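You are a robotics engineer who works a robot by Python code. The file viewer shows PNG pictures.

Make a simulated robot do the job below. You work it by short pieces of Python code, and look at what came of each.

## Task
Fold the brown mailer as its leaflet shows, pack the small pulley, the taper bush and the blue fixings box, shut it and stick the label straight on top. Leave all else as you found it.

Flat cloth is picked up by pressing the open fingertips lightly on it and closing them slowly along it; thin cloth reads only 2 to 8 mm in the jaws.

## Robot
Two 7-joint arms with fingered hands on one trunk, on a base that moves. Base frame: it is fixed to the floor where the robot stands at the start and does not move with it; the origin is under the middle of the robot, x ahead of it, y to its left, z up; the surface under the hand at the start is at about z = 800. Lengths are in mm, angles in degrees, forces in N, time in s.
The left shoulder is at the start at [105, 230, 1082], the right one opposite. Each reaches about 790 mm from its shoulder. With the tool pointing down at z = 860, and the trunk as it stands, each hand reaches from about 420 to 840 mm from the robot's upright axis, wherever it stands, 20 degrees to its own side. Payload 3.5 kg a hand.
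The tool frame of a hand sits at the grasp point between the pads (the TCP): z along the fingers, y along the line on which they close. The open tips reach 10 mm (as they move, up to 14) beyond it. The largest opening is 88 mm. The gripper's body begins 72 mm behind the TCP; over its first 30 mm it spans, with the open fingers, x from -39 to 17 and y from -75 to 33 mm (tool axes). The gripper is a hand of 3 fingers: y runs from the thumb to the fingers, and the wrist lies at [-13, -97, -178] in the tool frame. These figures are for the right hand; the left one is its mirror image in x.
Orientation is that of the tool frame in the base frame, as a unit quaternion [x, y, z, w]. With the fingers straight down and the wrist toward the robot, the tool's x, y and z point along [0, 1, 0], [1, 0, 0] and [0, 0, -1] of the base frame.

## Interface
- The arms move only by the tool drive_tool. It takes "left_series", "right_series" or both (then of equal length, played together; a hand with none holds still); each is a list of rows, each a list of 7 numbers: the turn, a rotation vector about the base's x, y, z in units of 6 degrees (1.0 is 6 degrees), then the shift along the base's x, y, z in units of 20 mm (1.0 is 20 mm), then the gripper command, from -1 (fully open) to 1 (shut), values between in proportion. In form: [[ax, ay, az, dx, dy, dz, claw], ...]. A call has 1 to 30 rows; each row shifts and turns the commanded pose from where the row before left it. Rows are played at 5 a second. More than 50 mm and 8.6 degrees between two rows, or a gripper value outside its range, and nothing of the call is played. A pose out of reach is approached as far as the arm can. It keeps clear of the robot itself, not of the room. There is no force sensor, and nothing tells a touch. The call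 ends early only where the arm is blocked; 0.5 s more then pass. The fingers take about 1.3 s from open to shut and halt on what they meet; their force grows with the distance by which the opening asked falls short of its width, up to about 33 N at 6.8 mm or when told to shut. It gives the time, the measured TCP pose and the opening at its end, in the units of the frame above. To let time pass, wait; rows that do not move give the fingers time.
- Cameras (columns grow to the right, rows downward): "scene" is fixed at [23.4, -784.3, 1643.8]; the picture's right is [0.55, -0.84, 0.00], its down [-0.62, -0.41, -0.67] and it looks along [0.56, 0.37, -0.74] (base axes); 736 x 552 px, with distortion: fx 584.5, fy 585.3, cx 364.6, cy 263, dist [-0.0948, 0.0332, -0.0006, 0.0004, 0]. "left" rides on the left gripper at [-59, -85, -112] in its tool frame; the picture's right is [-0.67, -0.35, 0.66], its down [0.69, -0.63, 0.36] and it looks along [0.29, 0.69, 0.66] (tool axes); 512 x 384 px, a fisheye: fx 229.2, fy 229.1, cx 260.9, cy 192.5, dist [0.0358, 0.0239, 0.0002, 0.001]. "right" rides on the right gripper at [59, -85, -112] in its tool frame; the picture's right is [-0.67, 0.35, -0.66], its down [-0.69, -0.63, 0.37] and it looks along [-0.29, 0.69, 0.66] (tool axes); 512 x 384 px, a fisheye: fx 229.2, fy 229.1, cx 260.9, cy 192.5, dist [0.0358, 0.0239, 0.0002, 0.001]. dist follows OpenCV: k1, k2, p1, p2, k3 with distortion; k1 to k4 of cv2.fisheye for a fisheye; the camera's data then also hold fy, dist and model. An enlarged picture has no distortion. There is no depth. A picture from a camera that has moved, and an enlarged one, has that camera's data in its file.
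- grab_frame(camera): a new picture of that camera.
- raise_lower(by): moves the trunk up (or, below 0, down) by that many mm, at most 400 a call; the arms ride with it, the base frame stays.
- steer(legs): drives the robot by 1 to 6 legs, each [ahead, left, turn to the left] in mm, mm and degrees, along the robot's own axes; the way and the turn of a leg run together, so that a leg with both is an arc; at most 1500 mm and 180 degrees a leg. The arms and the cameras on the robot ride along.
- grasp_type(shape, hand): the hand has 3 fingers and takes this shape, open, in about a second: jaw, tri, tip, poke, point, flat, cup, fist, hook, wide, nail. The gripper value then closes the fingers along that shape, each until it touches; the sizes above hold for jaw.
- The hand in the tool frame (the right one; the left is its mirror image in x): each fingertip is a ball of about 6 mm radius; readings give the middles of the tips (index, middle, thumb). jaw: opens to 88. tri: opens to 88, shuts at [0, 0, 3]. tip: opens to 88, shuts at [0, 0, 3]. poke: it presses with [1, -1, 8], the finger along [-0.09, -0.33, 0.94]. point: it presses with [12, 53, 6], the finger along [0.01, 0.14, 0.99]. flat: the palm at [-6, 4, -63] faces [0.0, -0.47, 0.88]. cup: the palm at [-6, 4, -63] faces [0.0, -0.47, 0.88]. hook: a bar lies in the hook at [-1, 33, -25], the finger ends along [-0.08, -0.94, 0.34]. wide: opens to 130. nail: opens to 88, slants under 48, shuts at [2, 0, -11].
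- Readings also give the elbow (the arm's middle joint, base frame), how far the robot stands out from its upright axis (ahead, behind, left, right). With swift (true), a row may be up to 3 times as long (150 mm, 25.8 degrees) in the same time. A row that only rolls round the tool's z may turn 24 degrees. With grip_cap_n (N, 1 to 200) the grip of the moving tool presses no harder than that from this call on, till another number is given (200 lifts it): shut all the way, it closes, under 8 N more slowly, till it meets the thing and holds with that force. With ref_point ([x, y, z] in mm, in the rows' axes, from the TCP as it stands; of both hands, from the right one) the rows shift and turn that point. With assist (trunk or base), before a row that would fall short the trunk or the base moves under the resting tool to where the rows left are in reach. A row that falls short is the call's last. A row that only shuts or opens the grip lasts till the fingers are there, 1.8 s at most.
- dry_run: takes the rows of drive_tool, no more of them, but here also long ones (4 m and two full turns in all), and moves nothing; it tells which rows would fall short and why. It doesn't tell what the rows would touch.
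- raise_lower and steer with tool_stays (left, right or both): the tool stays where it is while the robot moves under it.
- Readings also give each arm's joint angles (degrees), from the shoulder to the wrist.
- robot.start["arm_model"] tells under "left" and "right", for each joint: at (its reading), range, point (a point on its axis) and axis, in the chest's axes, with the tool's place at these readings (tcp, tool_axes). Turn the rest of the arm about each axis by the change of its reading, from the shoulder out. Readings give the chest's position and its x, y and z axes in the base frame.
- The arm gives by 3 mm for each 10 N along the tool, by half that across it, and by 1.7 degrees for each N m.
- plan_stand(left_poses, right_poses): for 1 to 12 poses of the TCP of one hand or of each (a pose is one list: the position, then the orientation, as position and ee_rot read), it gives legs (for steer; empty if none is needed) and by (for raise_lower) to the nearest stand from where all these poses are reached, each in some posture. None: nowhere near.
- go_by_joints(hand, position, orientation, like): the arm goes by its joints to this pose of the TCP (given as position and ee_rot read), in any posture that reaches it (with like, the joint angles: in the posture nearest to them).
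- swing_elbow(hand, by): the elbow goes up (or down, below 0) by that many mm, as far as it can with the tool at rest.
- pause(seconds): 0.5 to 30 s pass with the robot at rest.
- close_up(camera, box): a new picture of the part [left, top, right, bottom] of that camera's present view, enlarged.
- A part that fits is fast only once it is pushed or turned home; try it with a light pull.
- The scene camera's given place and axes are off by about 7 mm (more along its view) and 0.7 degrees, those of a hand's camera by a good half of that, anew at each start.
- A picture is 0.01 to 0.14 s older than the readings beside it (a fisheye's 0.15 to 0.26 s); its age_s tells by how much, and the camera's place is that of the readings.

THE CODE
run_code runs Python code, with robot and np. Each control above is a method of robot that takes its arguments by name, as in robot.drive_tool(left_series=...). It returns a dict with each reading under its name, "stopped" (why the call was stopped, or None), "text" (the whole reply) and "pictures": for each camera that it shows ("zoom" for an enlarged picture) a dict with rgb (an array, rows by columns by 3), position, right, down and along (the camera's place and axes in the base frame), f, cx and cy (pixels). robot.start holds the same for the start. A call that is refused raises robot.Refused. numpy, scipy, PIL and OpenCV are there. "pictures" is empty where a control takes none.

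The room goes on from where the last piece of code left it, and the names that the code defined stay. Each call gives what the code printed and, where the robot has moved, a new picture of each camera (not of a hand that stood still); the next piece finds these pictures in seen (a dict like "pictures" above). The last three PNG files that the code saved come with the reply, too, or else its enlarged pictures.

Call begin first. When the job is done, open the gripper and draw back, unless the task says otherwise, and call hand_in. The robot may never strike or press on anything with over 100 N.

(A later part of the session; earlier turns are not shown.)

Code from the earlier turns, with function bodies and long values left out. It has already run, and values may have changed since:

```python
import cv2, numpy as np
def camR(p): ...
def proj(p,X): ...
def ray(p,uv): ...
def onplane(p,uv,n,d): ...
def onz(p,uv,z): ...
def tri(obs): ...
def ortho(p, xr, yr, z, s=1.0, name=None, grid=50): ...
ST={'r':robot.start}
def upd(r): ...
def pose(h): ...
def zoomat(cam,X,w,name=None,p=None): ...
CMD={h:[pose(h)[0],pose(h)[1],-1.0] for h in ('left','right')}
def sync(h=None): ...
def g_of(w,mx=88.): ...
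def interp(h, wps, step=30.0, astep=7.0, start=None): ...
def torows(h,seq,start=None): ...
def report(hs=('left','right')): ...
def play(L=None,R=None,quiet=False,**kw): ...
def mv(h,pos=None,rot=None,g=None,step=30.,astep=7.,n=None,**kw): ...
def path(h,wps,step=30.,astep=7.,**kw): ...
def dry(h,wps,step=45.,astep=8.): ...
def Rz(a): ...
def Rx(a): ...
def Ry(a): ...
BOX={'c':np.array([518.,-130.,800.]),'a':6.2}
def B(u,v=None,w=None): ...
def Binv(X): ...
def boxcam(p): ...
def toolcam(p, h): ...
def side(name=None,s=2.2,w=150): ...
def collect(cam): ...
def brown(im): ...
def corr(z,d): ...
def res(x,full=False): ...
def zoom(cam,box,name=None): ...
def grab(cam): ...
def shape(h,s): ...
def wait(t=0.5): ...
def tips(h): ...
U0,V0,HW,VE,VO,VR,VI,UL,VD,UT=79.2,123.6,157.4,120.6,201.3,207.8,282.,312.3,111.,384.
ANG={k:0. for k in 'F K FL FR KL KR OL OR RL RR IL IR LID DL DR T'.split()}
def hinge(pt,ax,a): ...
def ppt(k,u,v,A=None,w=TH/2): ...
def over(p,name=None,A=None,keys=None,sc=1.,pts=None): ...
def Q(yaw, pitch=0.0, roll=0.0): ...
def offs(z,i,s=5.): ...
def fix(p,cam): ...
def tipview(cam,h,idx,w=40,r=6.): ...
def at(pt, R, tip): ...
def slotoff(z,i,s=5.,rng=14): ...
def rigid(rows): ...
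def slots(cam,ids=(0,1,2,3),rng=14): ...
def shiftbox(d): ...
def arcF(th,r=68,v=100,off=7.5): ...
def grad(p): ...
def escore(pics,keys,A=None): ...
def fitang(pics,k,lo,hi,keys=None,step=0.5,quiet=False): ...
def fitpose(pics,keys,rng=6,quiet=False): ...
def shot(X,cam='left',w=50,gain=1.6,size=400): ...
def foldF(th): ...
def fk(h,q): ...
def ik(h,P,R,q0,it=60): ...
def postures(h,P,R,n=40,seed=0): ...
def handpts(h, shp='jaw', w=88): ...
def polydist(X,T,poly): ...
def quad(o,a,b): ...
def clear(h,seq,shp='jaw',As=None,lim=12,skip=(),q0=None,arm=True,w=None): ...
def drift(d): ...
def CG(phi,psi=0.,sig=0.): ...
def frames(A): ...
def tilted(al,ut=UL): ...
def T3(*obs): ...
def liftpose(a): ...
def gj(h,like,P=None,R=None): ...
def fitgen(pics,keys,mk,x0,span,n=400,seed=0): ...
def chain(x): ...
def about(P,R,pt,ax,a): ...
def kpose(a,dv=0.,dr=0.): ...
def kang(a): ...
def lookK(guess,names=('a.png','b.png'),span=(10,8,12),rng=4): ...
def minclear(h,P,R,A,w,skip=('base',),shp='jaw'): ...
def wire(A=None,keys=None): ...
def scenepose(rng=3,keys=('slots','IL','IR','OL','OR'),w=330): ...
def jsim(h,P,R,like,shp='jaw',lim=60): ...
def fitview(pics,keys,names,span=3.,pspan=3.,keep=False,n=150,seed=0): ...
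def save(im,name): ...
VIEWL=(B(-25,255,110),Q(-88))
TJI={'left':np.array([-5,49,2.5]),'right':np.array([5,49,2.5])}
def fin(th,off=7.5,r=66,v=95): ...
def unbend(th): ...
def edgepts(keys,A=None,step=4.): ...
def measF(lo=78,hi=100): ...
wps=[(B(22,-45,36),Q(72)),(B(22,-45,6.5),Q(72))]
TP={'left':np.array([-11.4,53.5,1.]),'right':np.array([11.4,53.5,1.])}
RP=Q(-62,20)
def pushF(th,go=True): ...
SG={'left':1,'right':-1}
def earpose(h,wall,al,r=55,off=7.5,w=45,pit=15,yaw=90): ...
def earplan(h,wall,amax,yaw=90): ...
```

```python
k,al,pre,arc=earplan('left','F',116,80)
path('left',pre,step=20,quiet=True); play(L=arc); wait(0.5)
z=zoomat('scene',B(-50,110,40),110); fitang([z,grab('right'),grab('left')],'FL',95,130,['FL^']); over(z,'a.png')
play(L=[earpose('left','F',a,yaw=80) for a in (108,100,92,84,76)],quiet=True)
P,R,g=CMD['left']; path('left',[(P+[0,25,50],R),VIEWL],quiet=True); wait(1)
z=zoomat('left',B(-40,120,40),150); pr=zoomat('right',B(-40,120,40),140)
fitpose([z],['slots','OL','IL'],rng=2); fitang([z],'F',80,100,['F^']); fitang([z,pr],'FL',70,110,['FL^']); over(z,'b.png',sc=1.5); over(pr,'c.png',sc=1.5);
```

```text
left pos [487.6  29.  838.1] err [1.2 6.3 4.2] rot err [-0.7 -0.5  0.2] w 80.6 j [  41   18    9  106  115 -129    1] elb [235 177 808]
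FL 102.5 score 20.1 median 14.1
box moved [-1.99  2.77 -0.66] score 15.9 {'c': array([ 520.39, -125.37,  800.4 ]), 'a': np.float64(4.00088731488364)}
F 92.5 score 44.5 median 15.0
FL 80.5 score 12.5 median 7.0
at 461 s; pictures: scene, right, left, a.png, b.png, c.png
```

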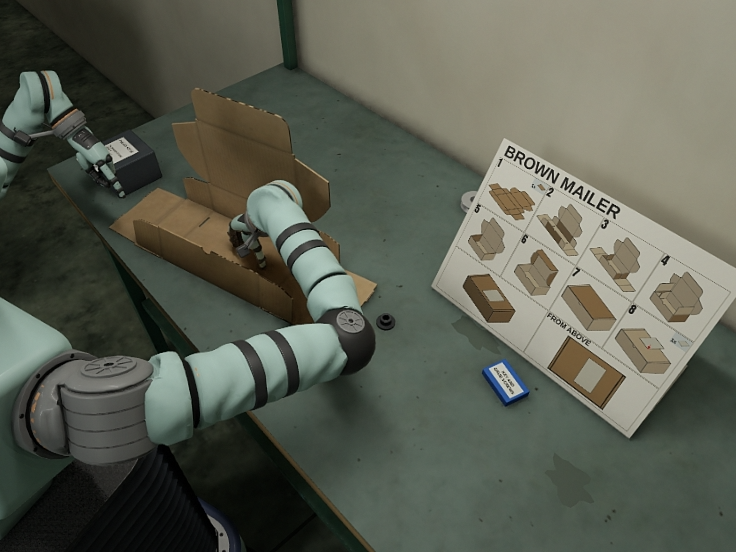

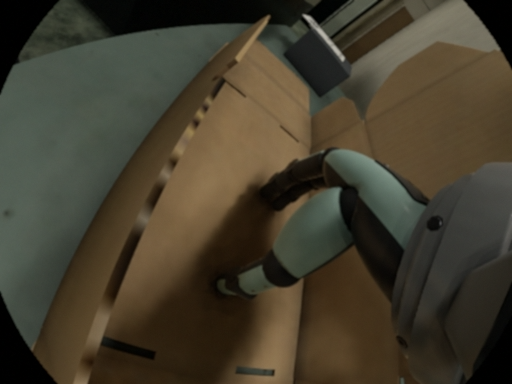

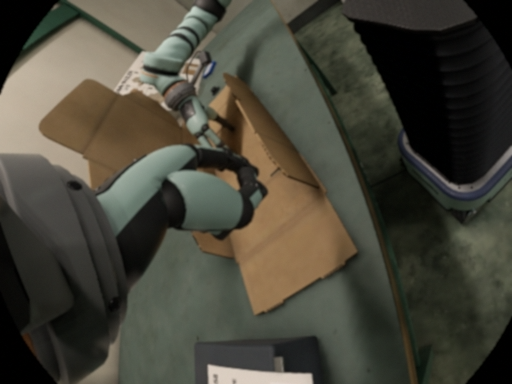

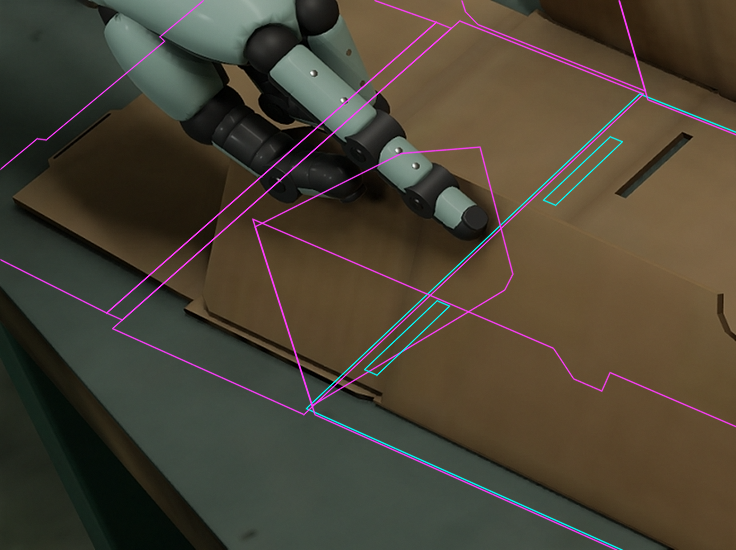

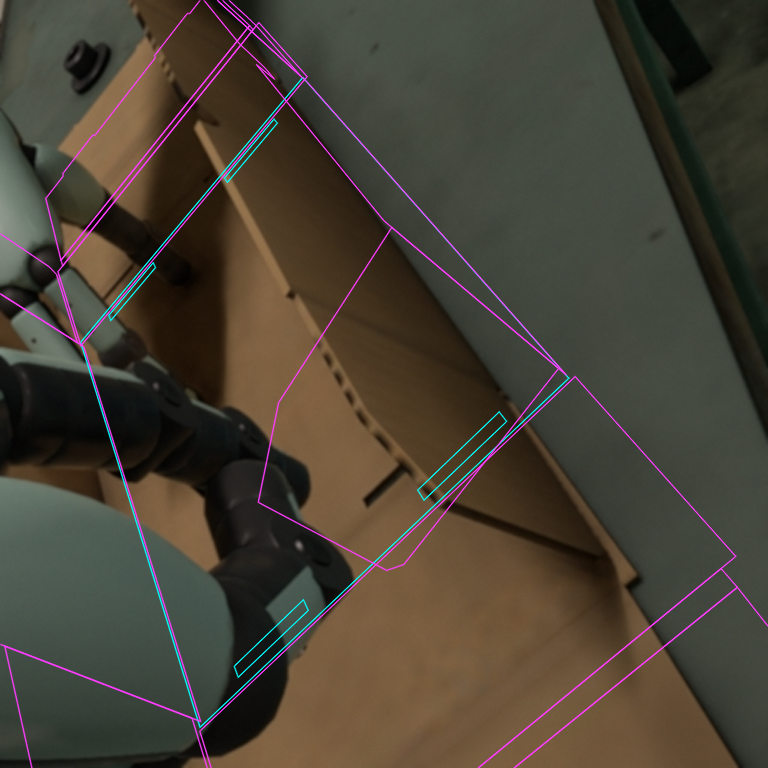

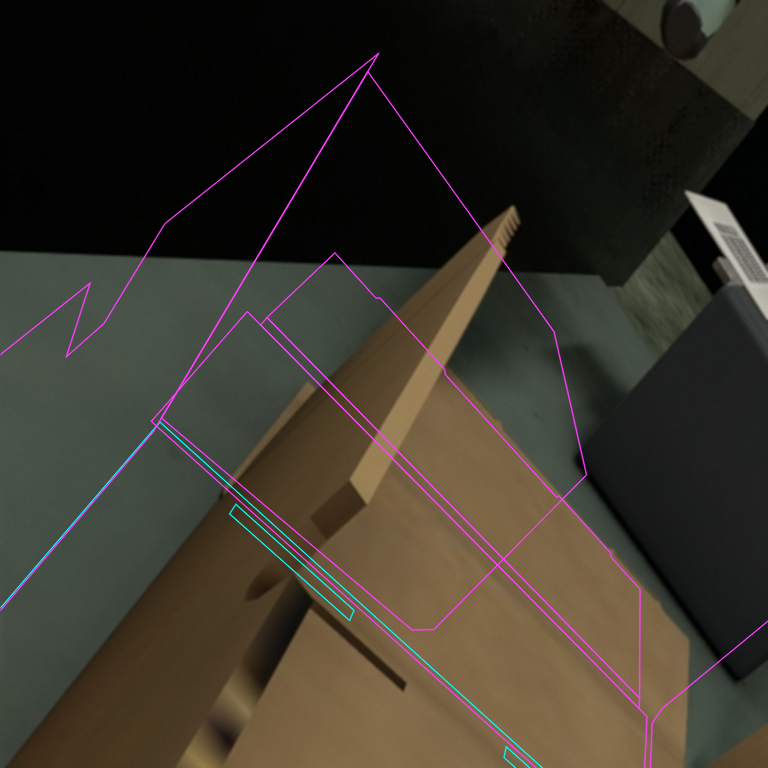

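```python
ANG.update(F=108,FL=0); BOX['c']=np.array([536.,-143.,800.4]); BOX['a']=0.5
zs=zoomat('scene',B(40,10,90),330); fitpose([zs],['slots','IL','IR','OL','OR','K','KL','KR','LID','T','DL','DR'],rng=15)
z=zoomat('left',B(-40,120,40),170); pr=grab('right')
A,ims=fitview([zs,z,pr],['slots','OL','IL','IR','OR','F^','FL^','FR^','K','KL','KR','LID','T'],['F','K','FL'],span=5,keep=True)
save(ims[0],'a.png'); save(ims[1],'b.png'); print(BOX, Binv(tips('right')), ST['r']['left_fingertips'])
```

```text
box moved [-2.17 -1.44  2.31] score 435.5 {'c': array([ 533.84, -144.46,  800.4 ]), 'a': np.float64(2.8105725444218432)}
view fit: shift [1.5 5.3 0.5] turn -0.64 {'F': 100.1, 'K': 90.5, 'FL': 1.7} score 1104
{'c': array([ 535.11, -139.05,  800.4 ]), 'a': np.float64(2.166233260381423)} [[ 19.3   14.7    9.96]
 [ 32.8   10.61  10.42]
 [  1.72 -65.17  10.29]] [[-10.7, 51.9, -0.1], [8.8, -6.3, -47.7], [-14.6, 26.5, -22.4]]
at 461 s; pictures: a.png, b.png
```

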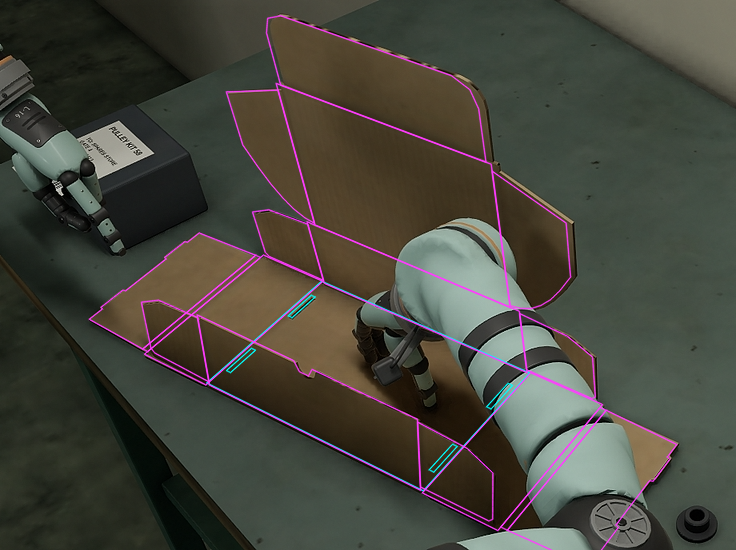

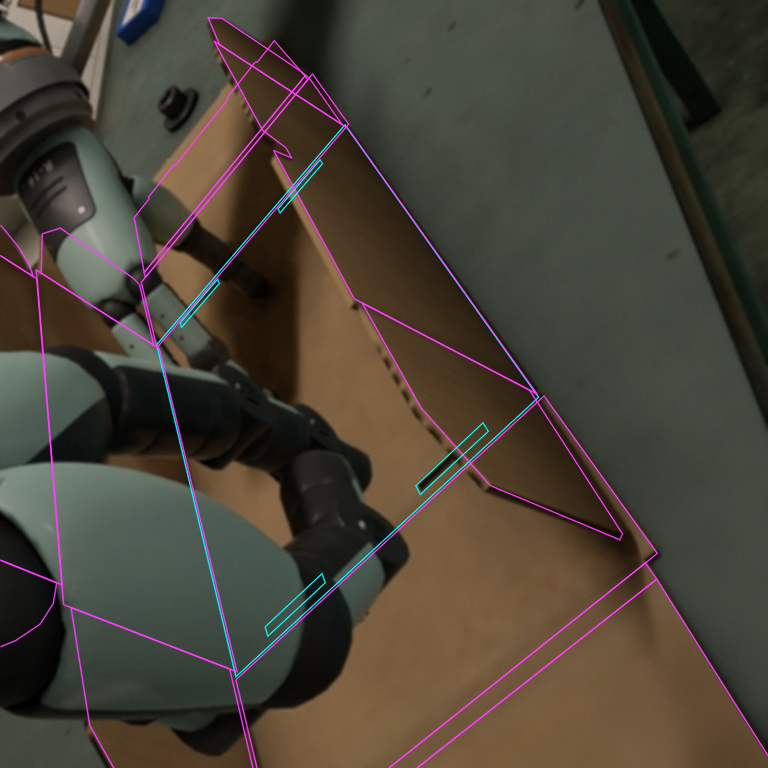

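```python
ANG.update(F=101.,FL=0,K=89.5)
shape('left','jaw'); wait(0.5)
upd(robot.swing_elbow(hand='left',by=120)); report(['left']); print(ST['r']['left_fingertips'])
for yaw,pit,v in ((-55,0,50),(-55,-12,50),(-40,-15,50),(-65,-10,60)):
    RF=Q(yaw,pit); f=lambda t,off=7.5,r=66:(at(fin(t,off,r,v),RF,TJI['left']),RF,-1)
    wps=[f(101,16,105),f(101,16)]; arc=[f(t) for t in (100,90,80,70,60,54)]
    print(yaw,pit,dry('left',wps+arc).split('\nleft fingertips')[0]); q=clear('left',interp('left',wps),lim=15); clear('left',arc,As=[{**ANG,'F':t} for t in (100,90,80,70,60,54)],lim=15,q0=q)
```

```text
left pos [475.7 127.3 908.5] err [-0.5  0.2 -1.9] rot err [-0.2 -0.  -0.2] w 79.6 j [ 63  75 -35 102 142 -92 -22] elb [ 225  354 1035]
[[-5.4, 50.1, 2.1], [9.2, 50.7, 2.6], [0.0, -50.1, 1.8]]
-55 0 every row is in reach
left 8 rows; ik err 0.0 q [ 74  58 -54 123  90 -75  44] | index/F 4.6@7, indextip/F 5.4@7
left 6 rows; ik err 0.3 q [ 72  61 -54 136  85 -78  56] | index/F -3.1@0, indextip/F -2.3@0, middletip/F 9.5@5, middle/F 11.5@0
-55 -12 every row is in reach
left 8 rows; ik err 0.0 q [ 86  54 -61 116 104 -87  48] | index/F 6.4@7, indextip/F 7.2@7
left 6 rows; ik err 0.2 q [ 85  58 -62 130 101 -87  60] | index/F -1.4@0, indextip/F -0.9@0, middletip/F 9.3@5, middle/F 13.2@0
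-40 -15 every row is in reach
left 9 rows; ik err 0.1 q [ 91  53 -66 118 103 -92  71] | index/F 7.5@8, indextip/F 8.1@8
left 6 rows; ik err 0.3 q [ 92  55 -68 131 101 -93  83] | index/F -0.4@0, indextip/F -0.2@0, middletip/F 7.4@5, middle/F 12.8@0
-65 -10 every row is in reach
left 8 rows; ik err 0.0 q [ 81  56 -56 114 107 -85  31] | index/F 5.9@7, indextip/F 6.7@7
left 6 rows; ik err 0.2 q [ 80  60 -57 128 104 -84  42] | index/F -1.9@0, indextip/F -1.3@0, middletip/F 10.2@5, middle/F 13.0@0
at 465 s; pictures: scene, right
```

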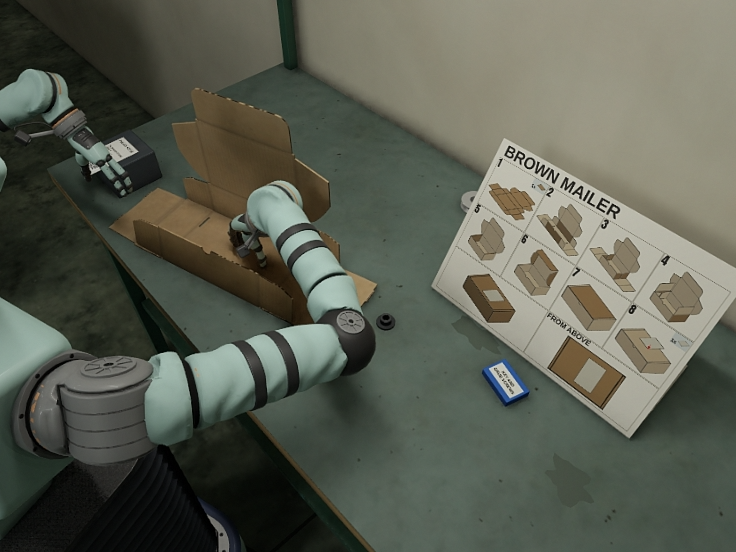

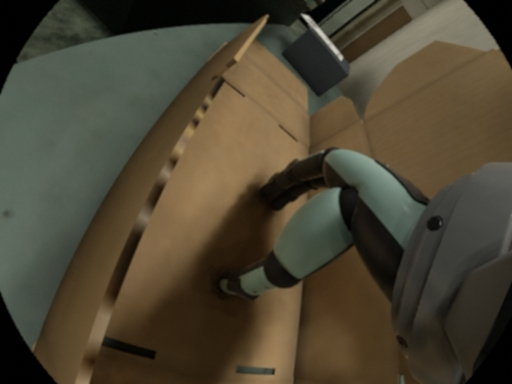

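```python
RF=Q(-35,-15)
def unbend(th,v=45):
    f=lambda t,off=7.5,r=65:(at(fin(t,off,r,v),RF,TJI['left']),RF,-1)
    F0=ANG['F']; path('left',[f(F0,16,110),f(F0,16)],step=20,quiet=True)
    path('left',[f(t) for t in list(np.arange(F0-2,th,-5))+[th]],quiet=True); wait(0.5)
    zs=zoomat('scene',B(-40,60,40),230); c0=BOX['c'].copy(); a0=BOX['a']; fitpose([zs],['slots','IL','OL','K','KL','LID'],rng=4); fitang([zs,grab('right')],'F',th-8,th+16,['F^','FL^','FR^']); over(zs,'b.png'); BOX['c']=c0; BOX['a']=a0
    path('left',[f(t) for t in np.arange(th+6,98,6)]+[f(96,14),f(96,14,110),(B(-25,255,110),Q(-88))],quiet=True); wait(1.)
    measF(70,105)
unbend(58)
```

```text
box moved [-2.66 -2.45  0.59] score 196.8 {'c': array([ 532.55, -141.6 ,  800.4 ]), 'a': np.float64(2.753800205110129)}
F 53.0 score 136.5 median 60.0
box moved [-0.59 -0.11  0.07] score 81.6 {'c': array([ 534.53, -139.18,  800.4 ]), 'a': np.float64(2.235001205433018)}
F 87.5 score 53.6 median 4.5
at 484 s; pictures: scene, left, b.png, a.png
```

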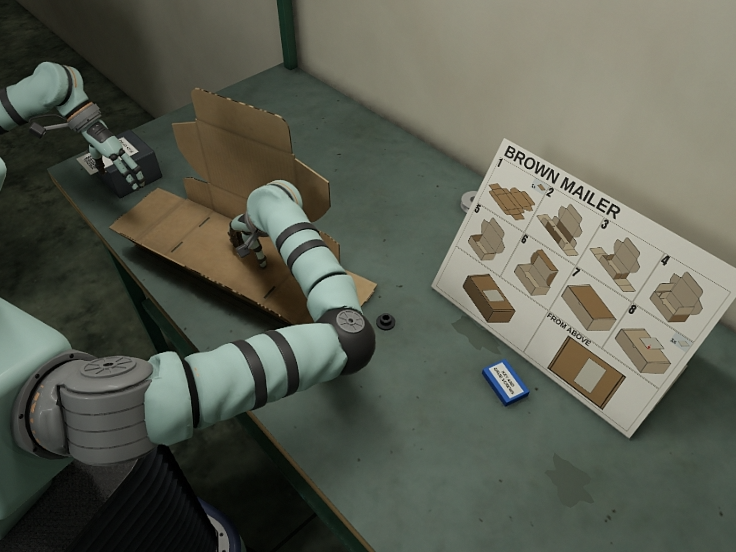

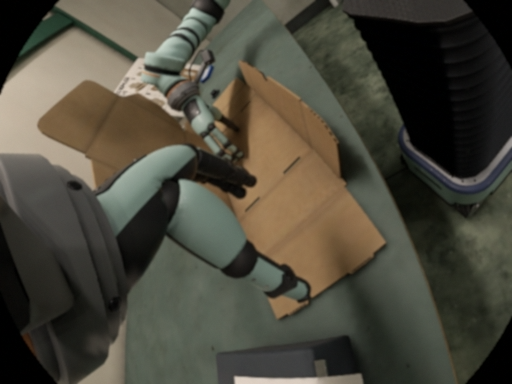

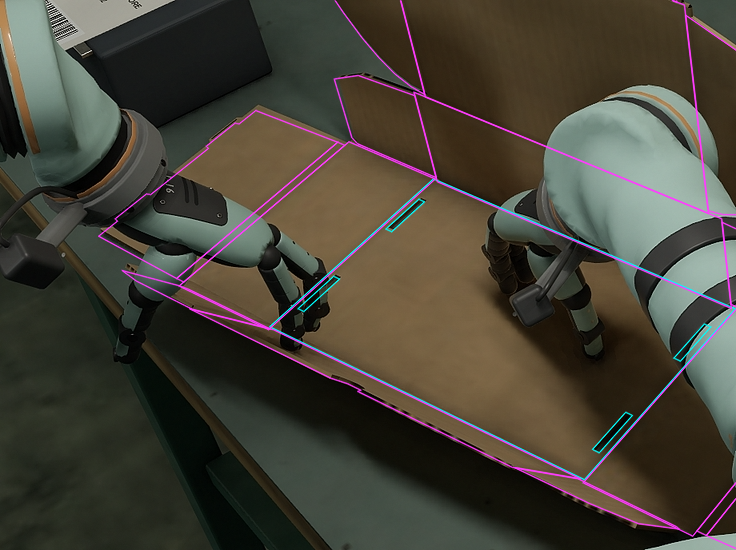

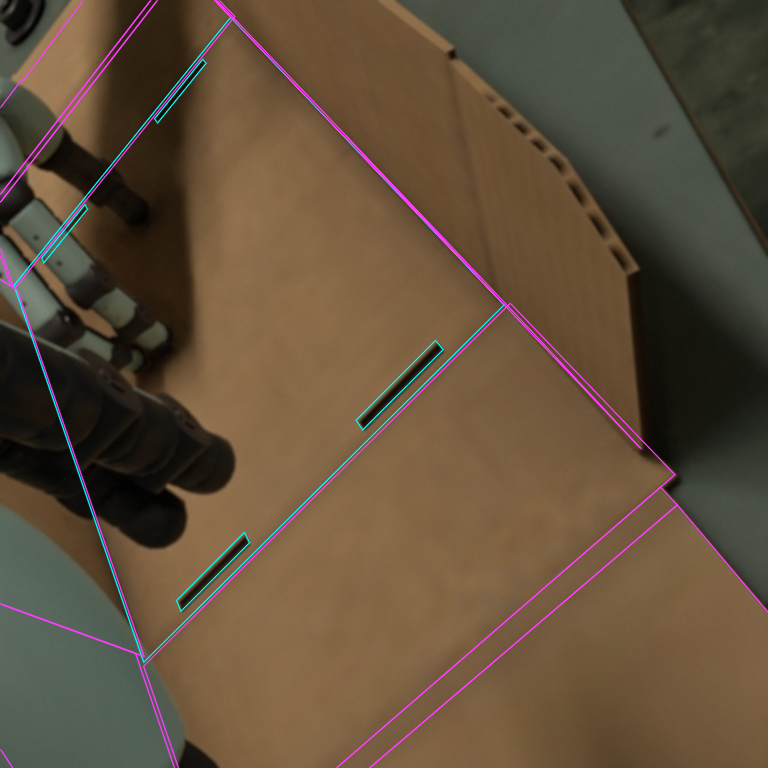

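```python
z=zoomat('left',B(-40,140,30),150); fitang([z],'F',55,75,['F^','FL^'])
shape('left','point'); wait(0.5); print(ST['r']['left_fingertips']); TP['left']=np.array([-11.2,52,0.5])
RP=Q(-48,18); VL=lambda:(B(-35,255,110),Q(-88))
def measF(lo,hi):
    z=zoomat('left',B(-50,140,30),150); fitpose([z],['slots','OL','IL'],rng=3); fitang([z],'F',lo,hi,['F^','FL^']); over(z,'a.png',sc=1.5)
def pushF(th,go=True):
    f=lambda t,off=7.5,r=66:(at(arcF(t,r,50,off),RP,TP['left']),RP,-1)
    F0=ANG['F']; w1=[f(F0,30,110),f(F0,26)]+[f(t) for t in list(np.arange(F0-6,th,6))+[th]]
    if not go: print(dry('left',w1)); clear('left',interp('left',w1[:2]),'point',lim=20); clear('left',[f(th)],'point',As=[{**ANG,'F':th}],lim=20); return
    path('left',w1[:2],step=25,quiet=True); path('left',w1[2:],quiet=True); wait(0.5)
    zs=zoomat('scene',B(-40,60,40),230); c0=BOX['c'].copy(); a0=BOX['a']; fitpose([zs],['slots','IL','OL','K','KL','LID'],rng=3); fitang([zs],'F',th-12,th+8,['F^','FL^','FR^']); over(zs,'b.png'); BOX['c']=c0; BOX['a']=a0
    path('left',[f(t) for t in np.arange(th-7,76,-7)]+[f(80,22),f(80,22,115),VL()],quiet=True); wait(1.); measF(th-38,th-20)
pushF(118,False)
```

```text
F 65.5 score 51.2 median 12.2
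[[-12.3, 53.0, 0.3], [7.4, -6.0, -48.3], [-15.7, 25.2, -22.6]]
left hand would fall short: row 5, 6 (row 5: joint 4 at its end (1 is at the shoulder); short by 12.0 mm and 2.0 degrees; another posture of the arm reaches the last pose; with assist the robot looks for a place from which the rows are in reach)
left fingertips at the last pose, as now bent (base frame): [[477.0, -91.0, 863.0], [442.0, -26.0, 891.0], [452.0, -70.0, 877.0]]
left 10 rows; ik err 52.3 q [  15  -21   -1  143   70 -135   11] | index/F 14.4@9, indextip/F 15.2@9
left 1 rows; ik err 0.0 q [ 52  58 -42 132  61 -62  47] | indextip/F -0.2@0, index/F 6.3@0, middle/F 18.7@0
at 488 s; pictures: scene, left, 863_zoom.png
```

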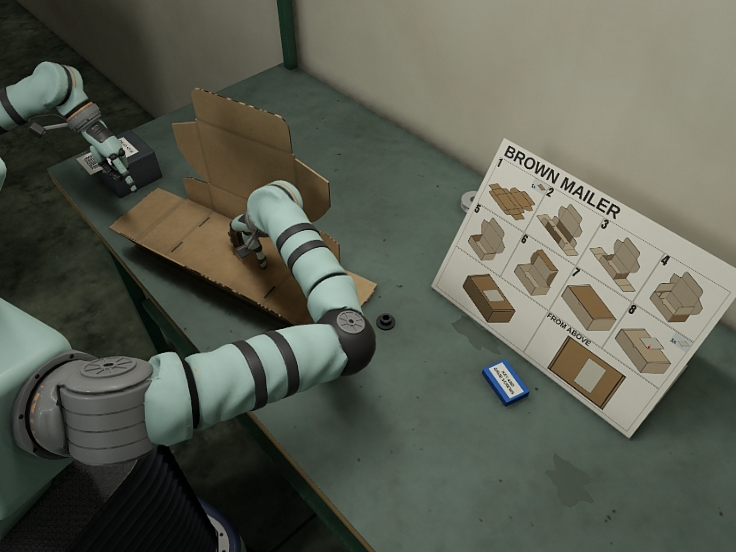

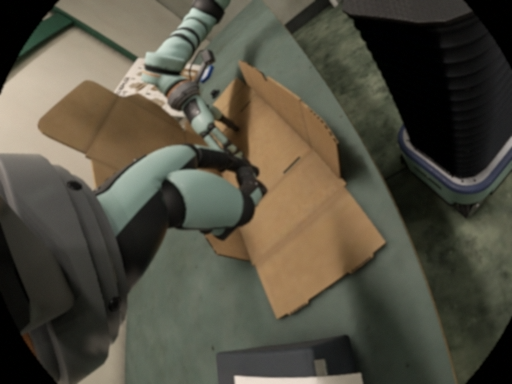

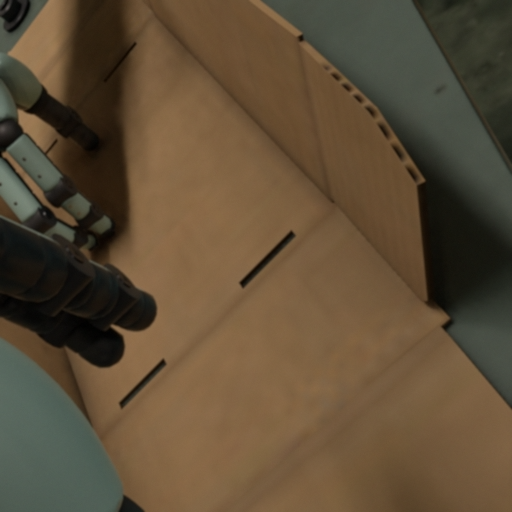

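```python
def pushF(th,go=True):
    def f(t,off=7.5,r=66):
        R=Q(-58,np.interp(t,[65,105],[-5,16])); return (at(arcF(t,r,50,off),R,TP['left']),R,-1)
    F0=ANG['F']; s0=f(F0,24); w1=[(s0[0]+[0,0,45],s0[1],-1),s0]+[f(t) for t in list(np.arange(F0-6,th,6))+[th]]
    if not go: print(dry('left',w1)); clear('left',interp('left',w1[:2]),'point',lim=20); clear('left',[f(th)],'point',As=[{**ANG,'F':th}],lim=20); return
    path('left',w1[:2],step=25,quiet=True); path('left',w1[2:],quiet=True); wait(0.5)
    zs=zoomat('scene',B(-40,60,40),230); c0=BOX['c'].copy(); a0=BOX['a']; fitpose([zs],['slots','IL','OL','K','KL','LID'],rng=3); fitang([zs],'F',th-12,th+8,['F^','FL^','FR^']); over(zs,'b.png'); BOX['c']=c0; BOX['a']=a0
    e=f(80,20); path('left',[f(t) for t in np.arange(th-7,76,-7)]+[e,(e[0]+[0,0,50],e[1]),VL()],quiet=True); wait(1.); measF(th-40,th-18)
pushF(116,False)
```

```text
every row is in reach
left fingertips at the last pose, as now bent (base frame): [[475.0, -91.0, 864.0], [452.0, -22.0, 894.0], [454.0, -66.0, 878.0]]
left 9 rows; ik err 0.1 q [ 75  62 -58 136  91 -79  53] | index/F 7.6@8, indextip/F 8.7@7, middle/F 11.3@8
left 1 rows; ik err 0.0 q [ 56  61 -44 127  77 -56  28] | indextip/F -0.2@0, index/F 5.2@0, middle/F 12.2@0
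at 488 s; pictures: scene
```

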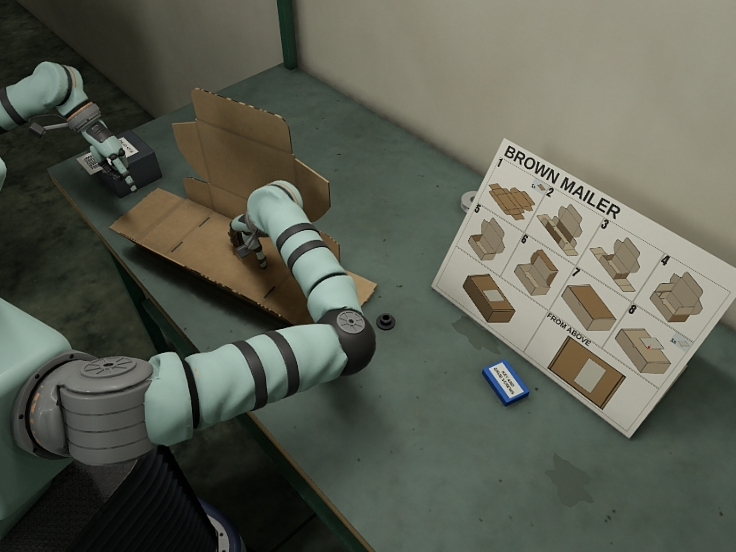

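```python
pushF(112); report()
```

```text
box moved [-0.27 -0.13 -0.06] score 201.0 {'c': array([ 534.26, -139.32,  800.4 ]), 'a': np.float64(2.1714681684360198)}
F 109.5 score 94.5 median 34.9
box moved [0.34 0.86 0.  ] score 78.4 {'c': array([ 534.83, -138.31,  800.4 ]), 'a': np.float64(2.237148401672906)}
F 78.5 score 80.6 median 38.1
left pos [491.4 116.1 909.5] err [ 1.8  1.8 -0.9] rot err [ 0.1 -0.2 -0.1] w 80.6 j [ 68  73 -40  98 143 -92 -24] elb [ 247  348 1035]
right pos [ 549.8 -165.6  812.8] err [0.3 3.1 5.9] rot err [ 0.5 -0.3  0.2] w 67.8 j [ 73  48 -55  96 103 -68   2] elb [ 380 -508  976]
at 498 s; pictures: scene, left, b.png, a.png
```

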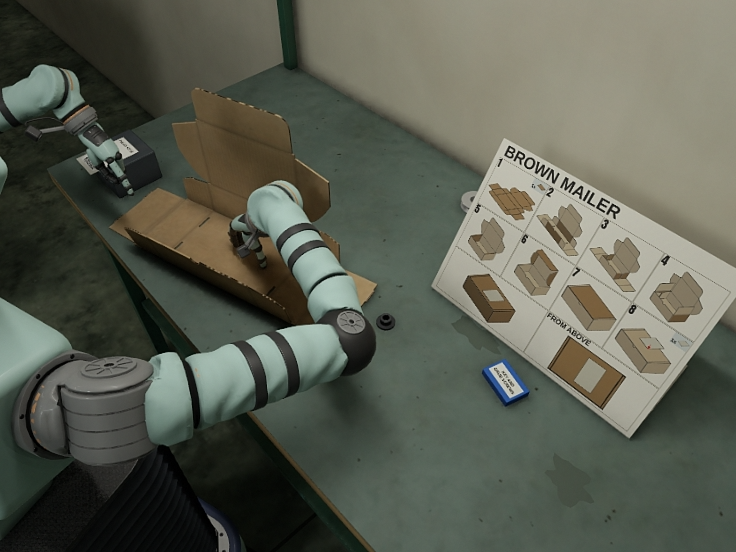

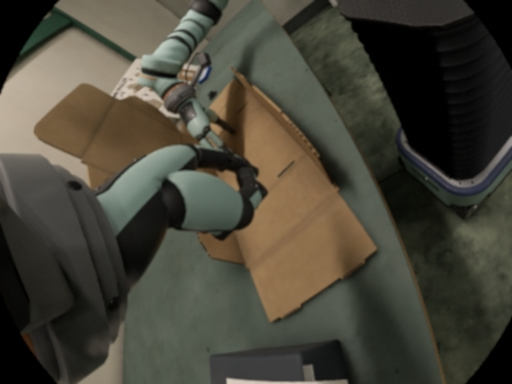

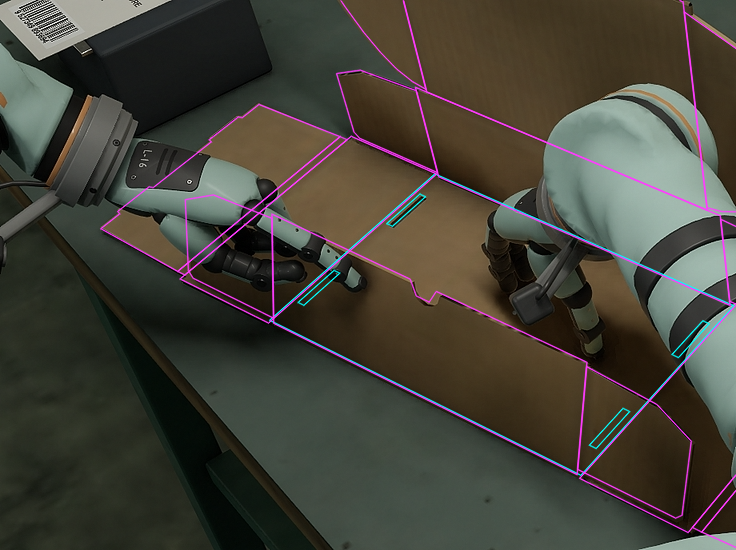

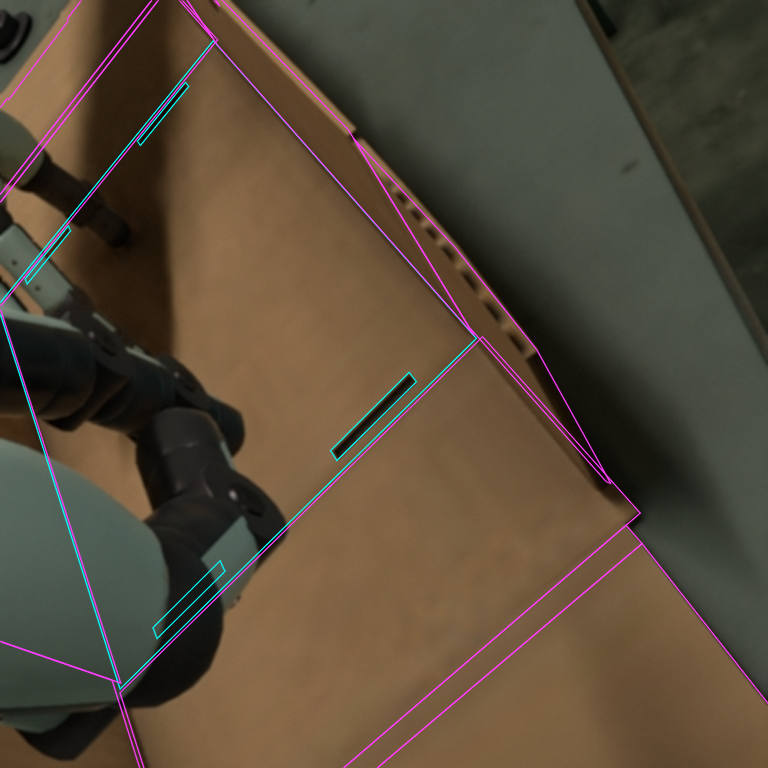

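```python
pushF(121.5); report()
```

```text
box moved [-0.57 -1.21 -0.16] score 195.6 {'c': array([ 534.31, -139.54,  800.4 ]), 'a': np.float64(2.074474541056592)}
F 119.0 score 101.8 median 41.6
box moved [-0.77  0.1  -0.13] score 83.0 {'c': array([ 534.06, -138.24,  800.4 ]), 'a': np.float64(2.1110577066196337)}
F 84.5 score 93.0 median 9.4
left pos [492.2 115.8 910.2] err [ 2.3  0.7 -0.2] rot err [ 0.1 -0.1  0. ] w 0.0 j [ 69  73 -40  98 143 -92 -24] elb [ 247  346 1035]
right pos [ 549.7 -166.2  812.4] err [0.2 2.5 5.5] rot err [ 0.5 -0.3  0.2] w 66.2 j [ 74  48 -55  96 103 -68   2] elb [ 380 -508  975]
at 509 s; pictures: scene, left, b.png, a.png
```

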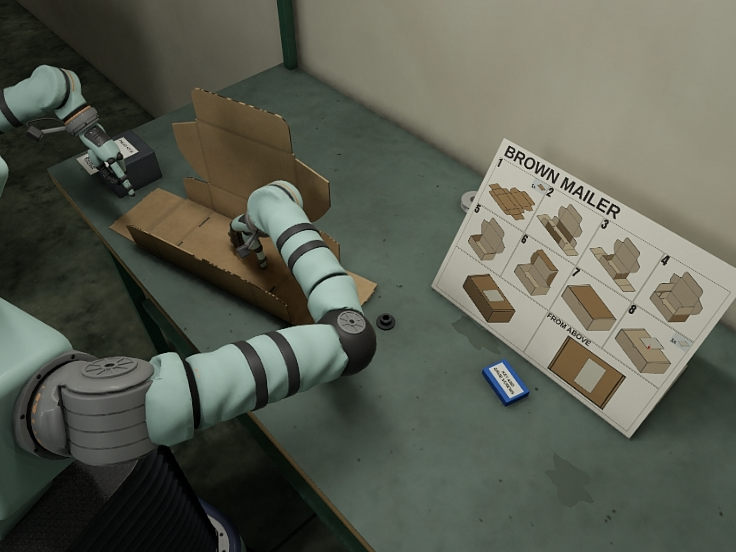

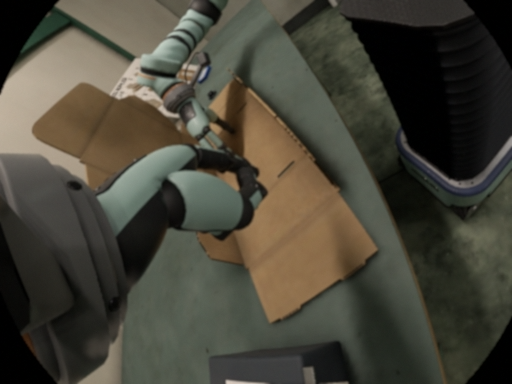

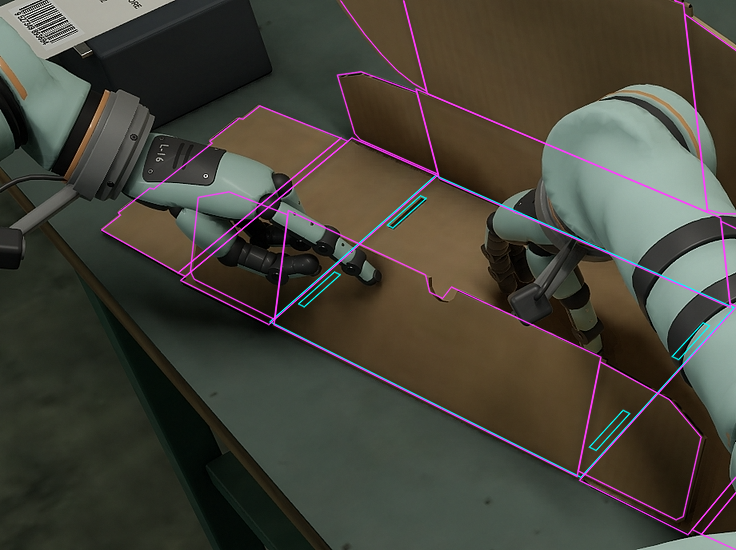

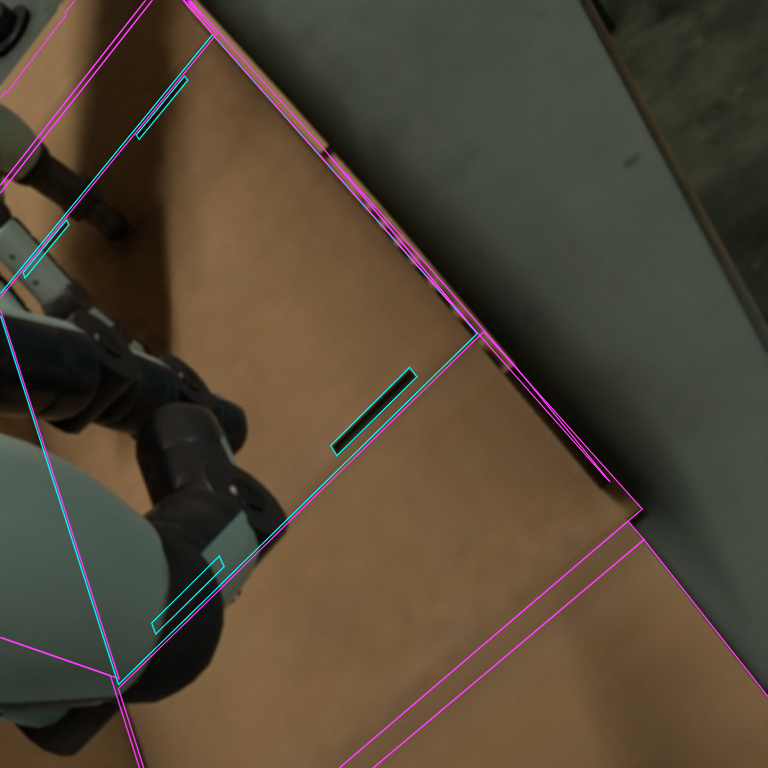

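```python
pushF(127.5); 
wait(10); measF(80,98)
```

```text
box moved [-0.01 -1.15 -0.12] score 200.9 {'c': array([ 534.09, -139.39,  800.4 ]), 'a': np.float64(1.988435141657603)}
F 124.0 score 93.8 median 55.5
box moved [ 0.02 -2.8  -0.01] score 79.2 {'c': array([ 534.18, -141.04,  800.4 ]), 'a': np.float64(2.1033933612993736)}
F 88.0 score 96.1 median 8.2
box moved [-0.02 -0.14  0.02] score 78.1 {'c': array([ 534.16, -141.17,  800.4 ]), 'a': np.float64(2.1278859077144507)}
F 88.0 score 95.6 median 64.9
at 529 s; pictures: scene, b.png, a.png
```

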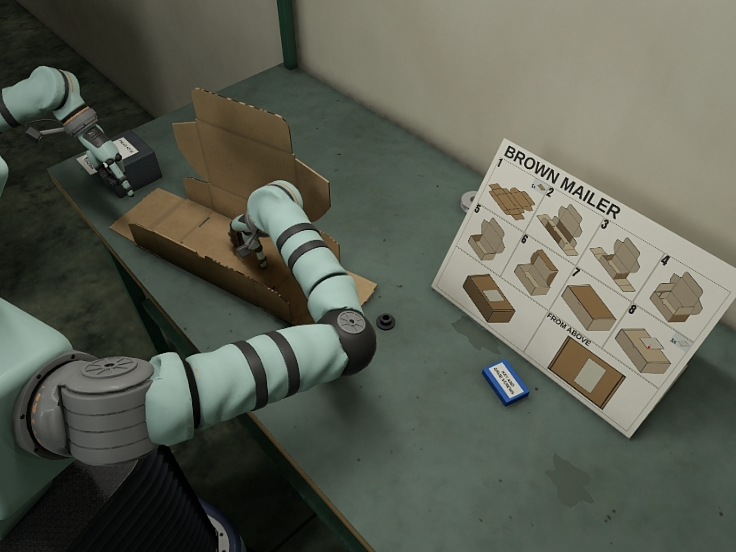

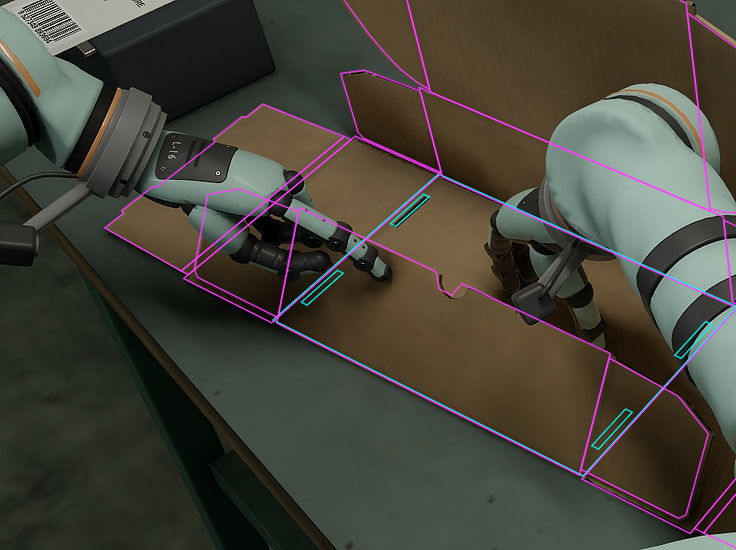

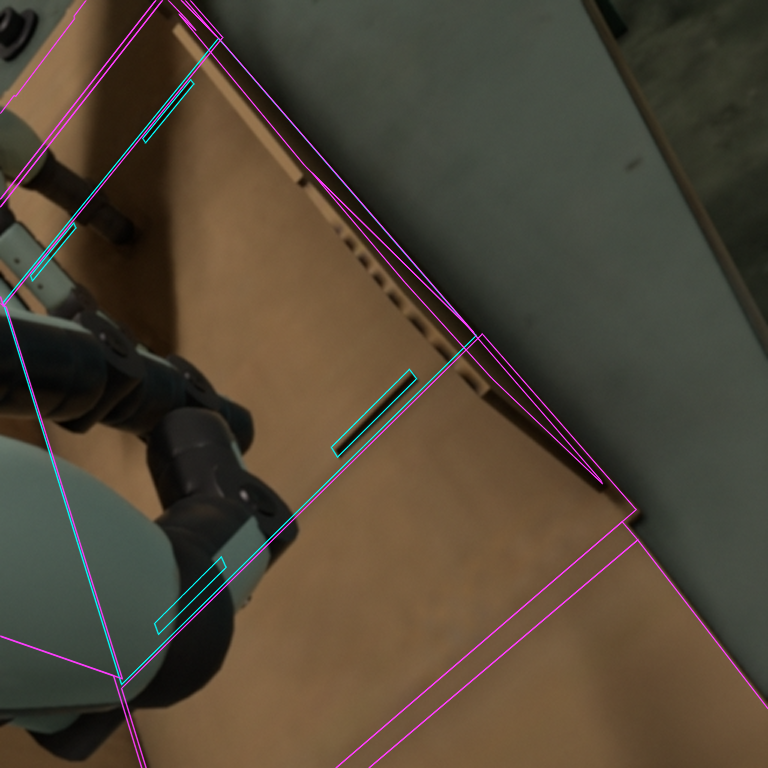

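```python
ANG['F']=89.7
def earpose(h,wall,al,r=60,off=7.5,w=19,pit=12,yaw=85,roll=10):
    s=SG[h]; d=-1 if wall=='F' else 1; a=np.radians(al)
    pt=[d*U0-d*r*np.sin(a)+d*off*np.cos(a), s*(VE+r*np.cos(a)+off*np.sin(a)), w]; R=Q(-s*yaw,pit,-d*s*roll*np.clip(1-al/60,0,1))
    return (at(pt,R,TP[h]),R,-1.)
print(ST['r']['left_fingertips'])
pre=[earpose('left','F',0,r=62,off=24,w=110),earpose('left','F',0,r=62,off=22),earpose('left','F',0,off=14)]
al=list(np.arange(0,120,6)); arc=[earpose('left','F',a) for a in al]
q=clear('left',interp('left',pre),'point',lim=15); clear('left',arc,'point',As=[{**ANG,'FL':a} for a in al],lim=15,q0=q); print(dry('left',pre+arc[::3]).split('\nleft fingertips')[0])
path('left',pre,step=20,quiet=True); play(L=arc[:6]); wait(0.5)
z=zoomat('scene',B(-70,140,35),80); pr=zoomat('right',B(-70,140,35),110)
fitang([z,pr],'F',80,105,['F^']); fitang([z,pr],'FL',0,40,['FL^']); over(z,'a.png'); over(pr,'b.png',sc=1.3);
```

```text
[[-11.5, 52.1, 0.2], [7.4, -6.0, -48.3], [-15.7, 25.2, -22.6]]
left 8 rows; ik err 0.2 q [ 39  76 -32 116 124 -56 -45] | indextip/FL 6.3@7, index/FL 6.8@7, indextip/table 12.4@6, indextip/OL 14.8@7
left 20 rows; ik err 0.3 q [ 61  56 -45  94 127 -69 -34] | indextip/FL -0.9@9, index/FL 0.3@0, indextip/OL 11.0@15, indextip/base 11.0@19, indextip/table 12.4@19
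every row is in reach
left pos [476.3  84.8 806.7] err [-0.3 -0.3 -3.3] rot err [-0.2  0.2 -0.2] w 80.6 j [ 48  69 -36 104 130 -67 -43] elb [202 356 970]
F 89.5 score 73.3 median 3.6
FL 31.5 score 56.9 median 13.8
at 534 s; pictures: scene, left, a.png, b.png
```

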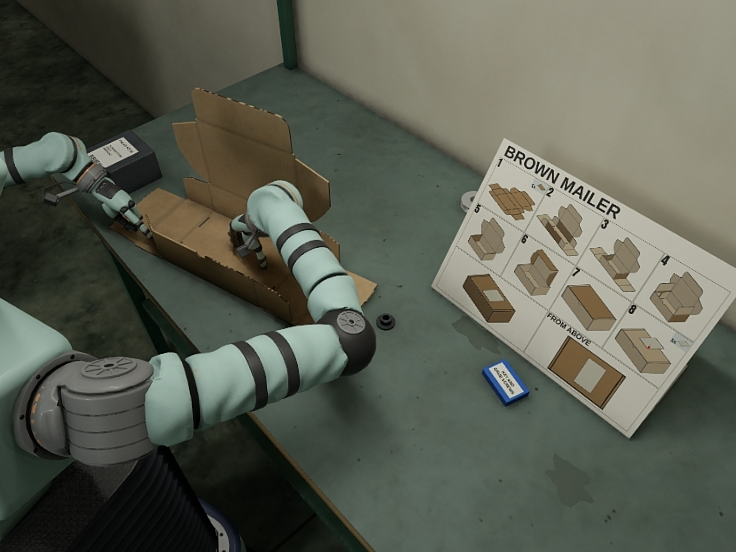

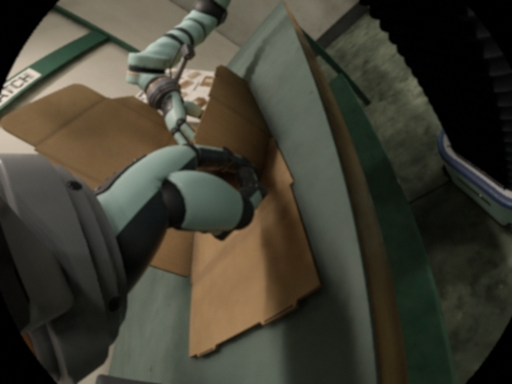

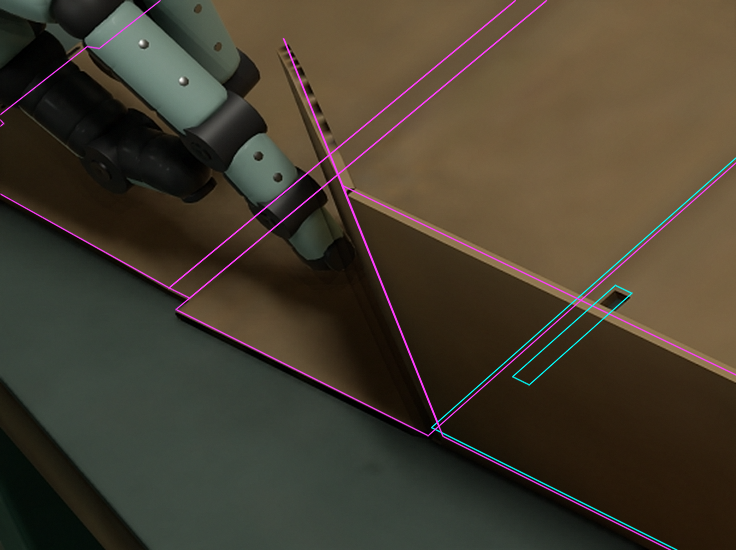

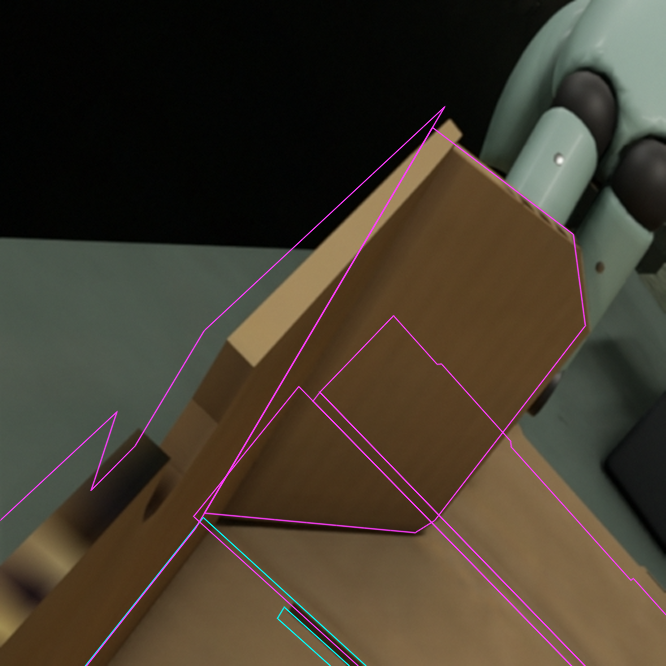

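```python
def earback(h,wall,amax,**kw):
    play(**{'L' if h=='left' else 'R':[earpose(h,wall,a,**kw) for a in np.arange(amax-7,70,-7)]},quiet=True)
    P,R,g=CMD[h]; path(h,[(P+Rz(BOX['a']).apply([0,SG[h]*22,30]),R),(P+Rz(BOX['a']).apply([0,SG[h]*45,95]),R)],quiet=True); wait(1)
def measear(h,k,lo=65,hi=110):
    s=SG[h]; o='right' if h=='left' else 'left'
    z=zoomat('scene',B(0,s*120,40),110); po=zoomat(o,B(0,s*120,40),150); ps=zoomat(h,B(0,s*120,40),190)
    fitang([z,po,ps],k,lo,hi,[k+'^']); over(z,'a.png'); over(po,'b.png',sc=1.3)
play(L=arc[6:]+[earpose('left','F',118)]); wait(1)
earback('left','F',118); measear('left','FL')
```

```text
left pos [513.1   8.3 805.5] err [ 0.5 -0.6 -3.6] rot err [-0.1  0.  -0.2] w 0.0 j [ 60  56 -44  95 126 -70 -33] elb [272 305 950]
FL 84.0 score 84.6 median 41.3
at 542 s; pictures: scene, left, a.png, b.png
```

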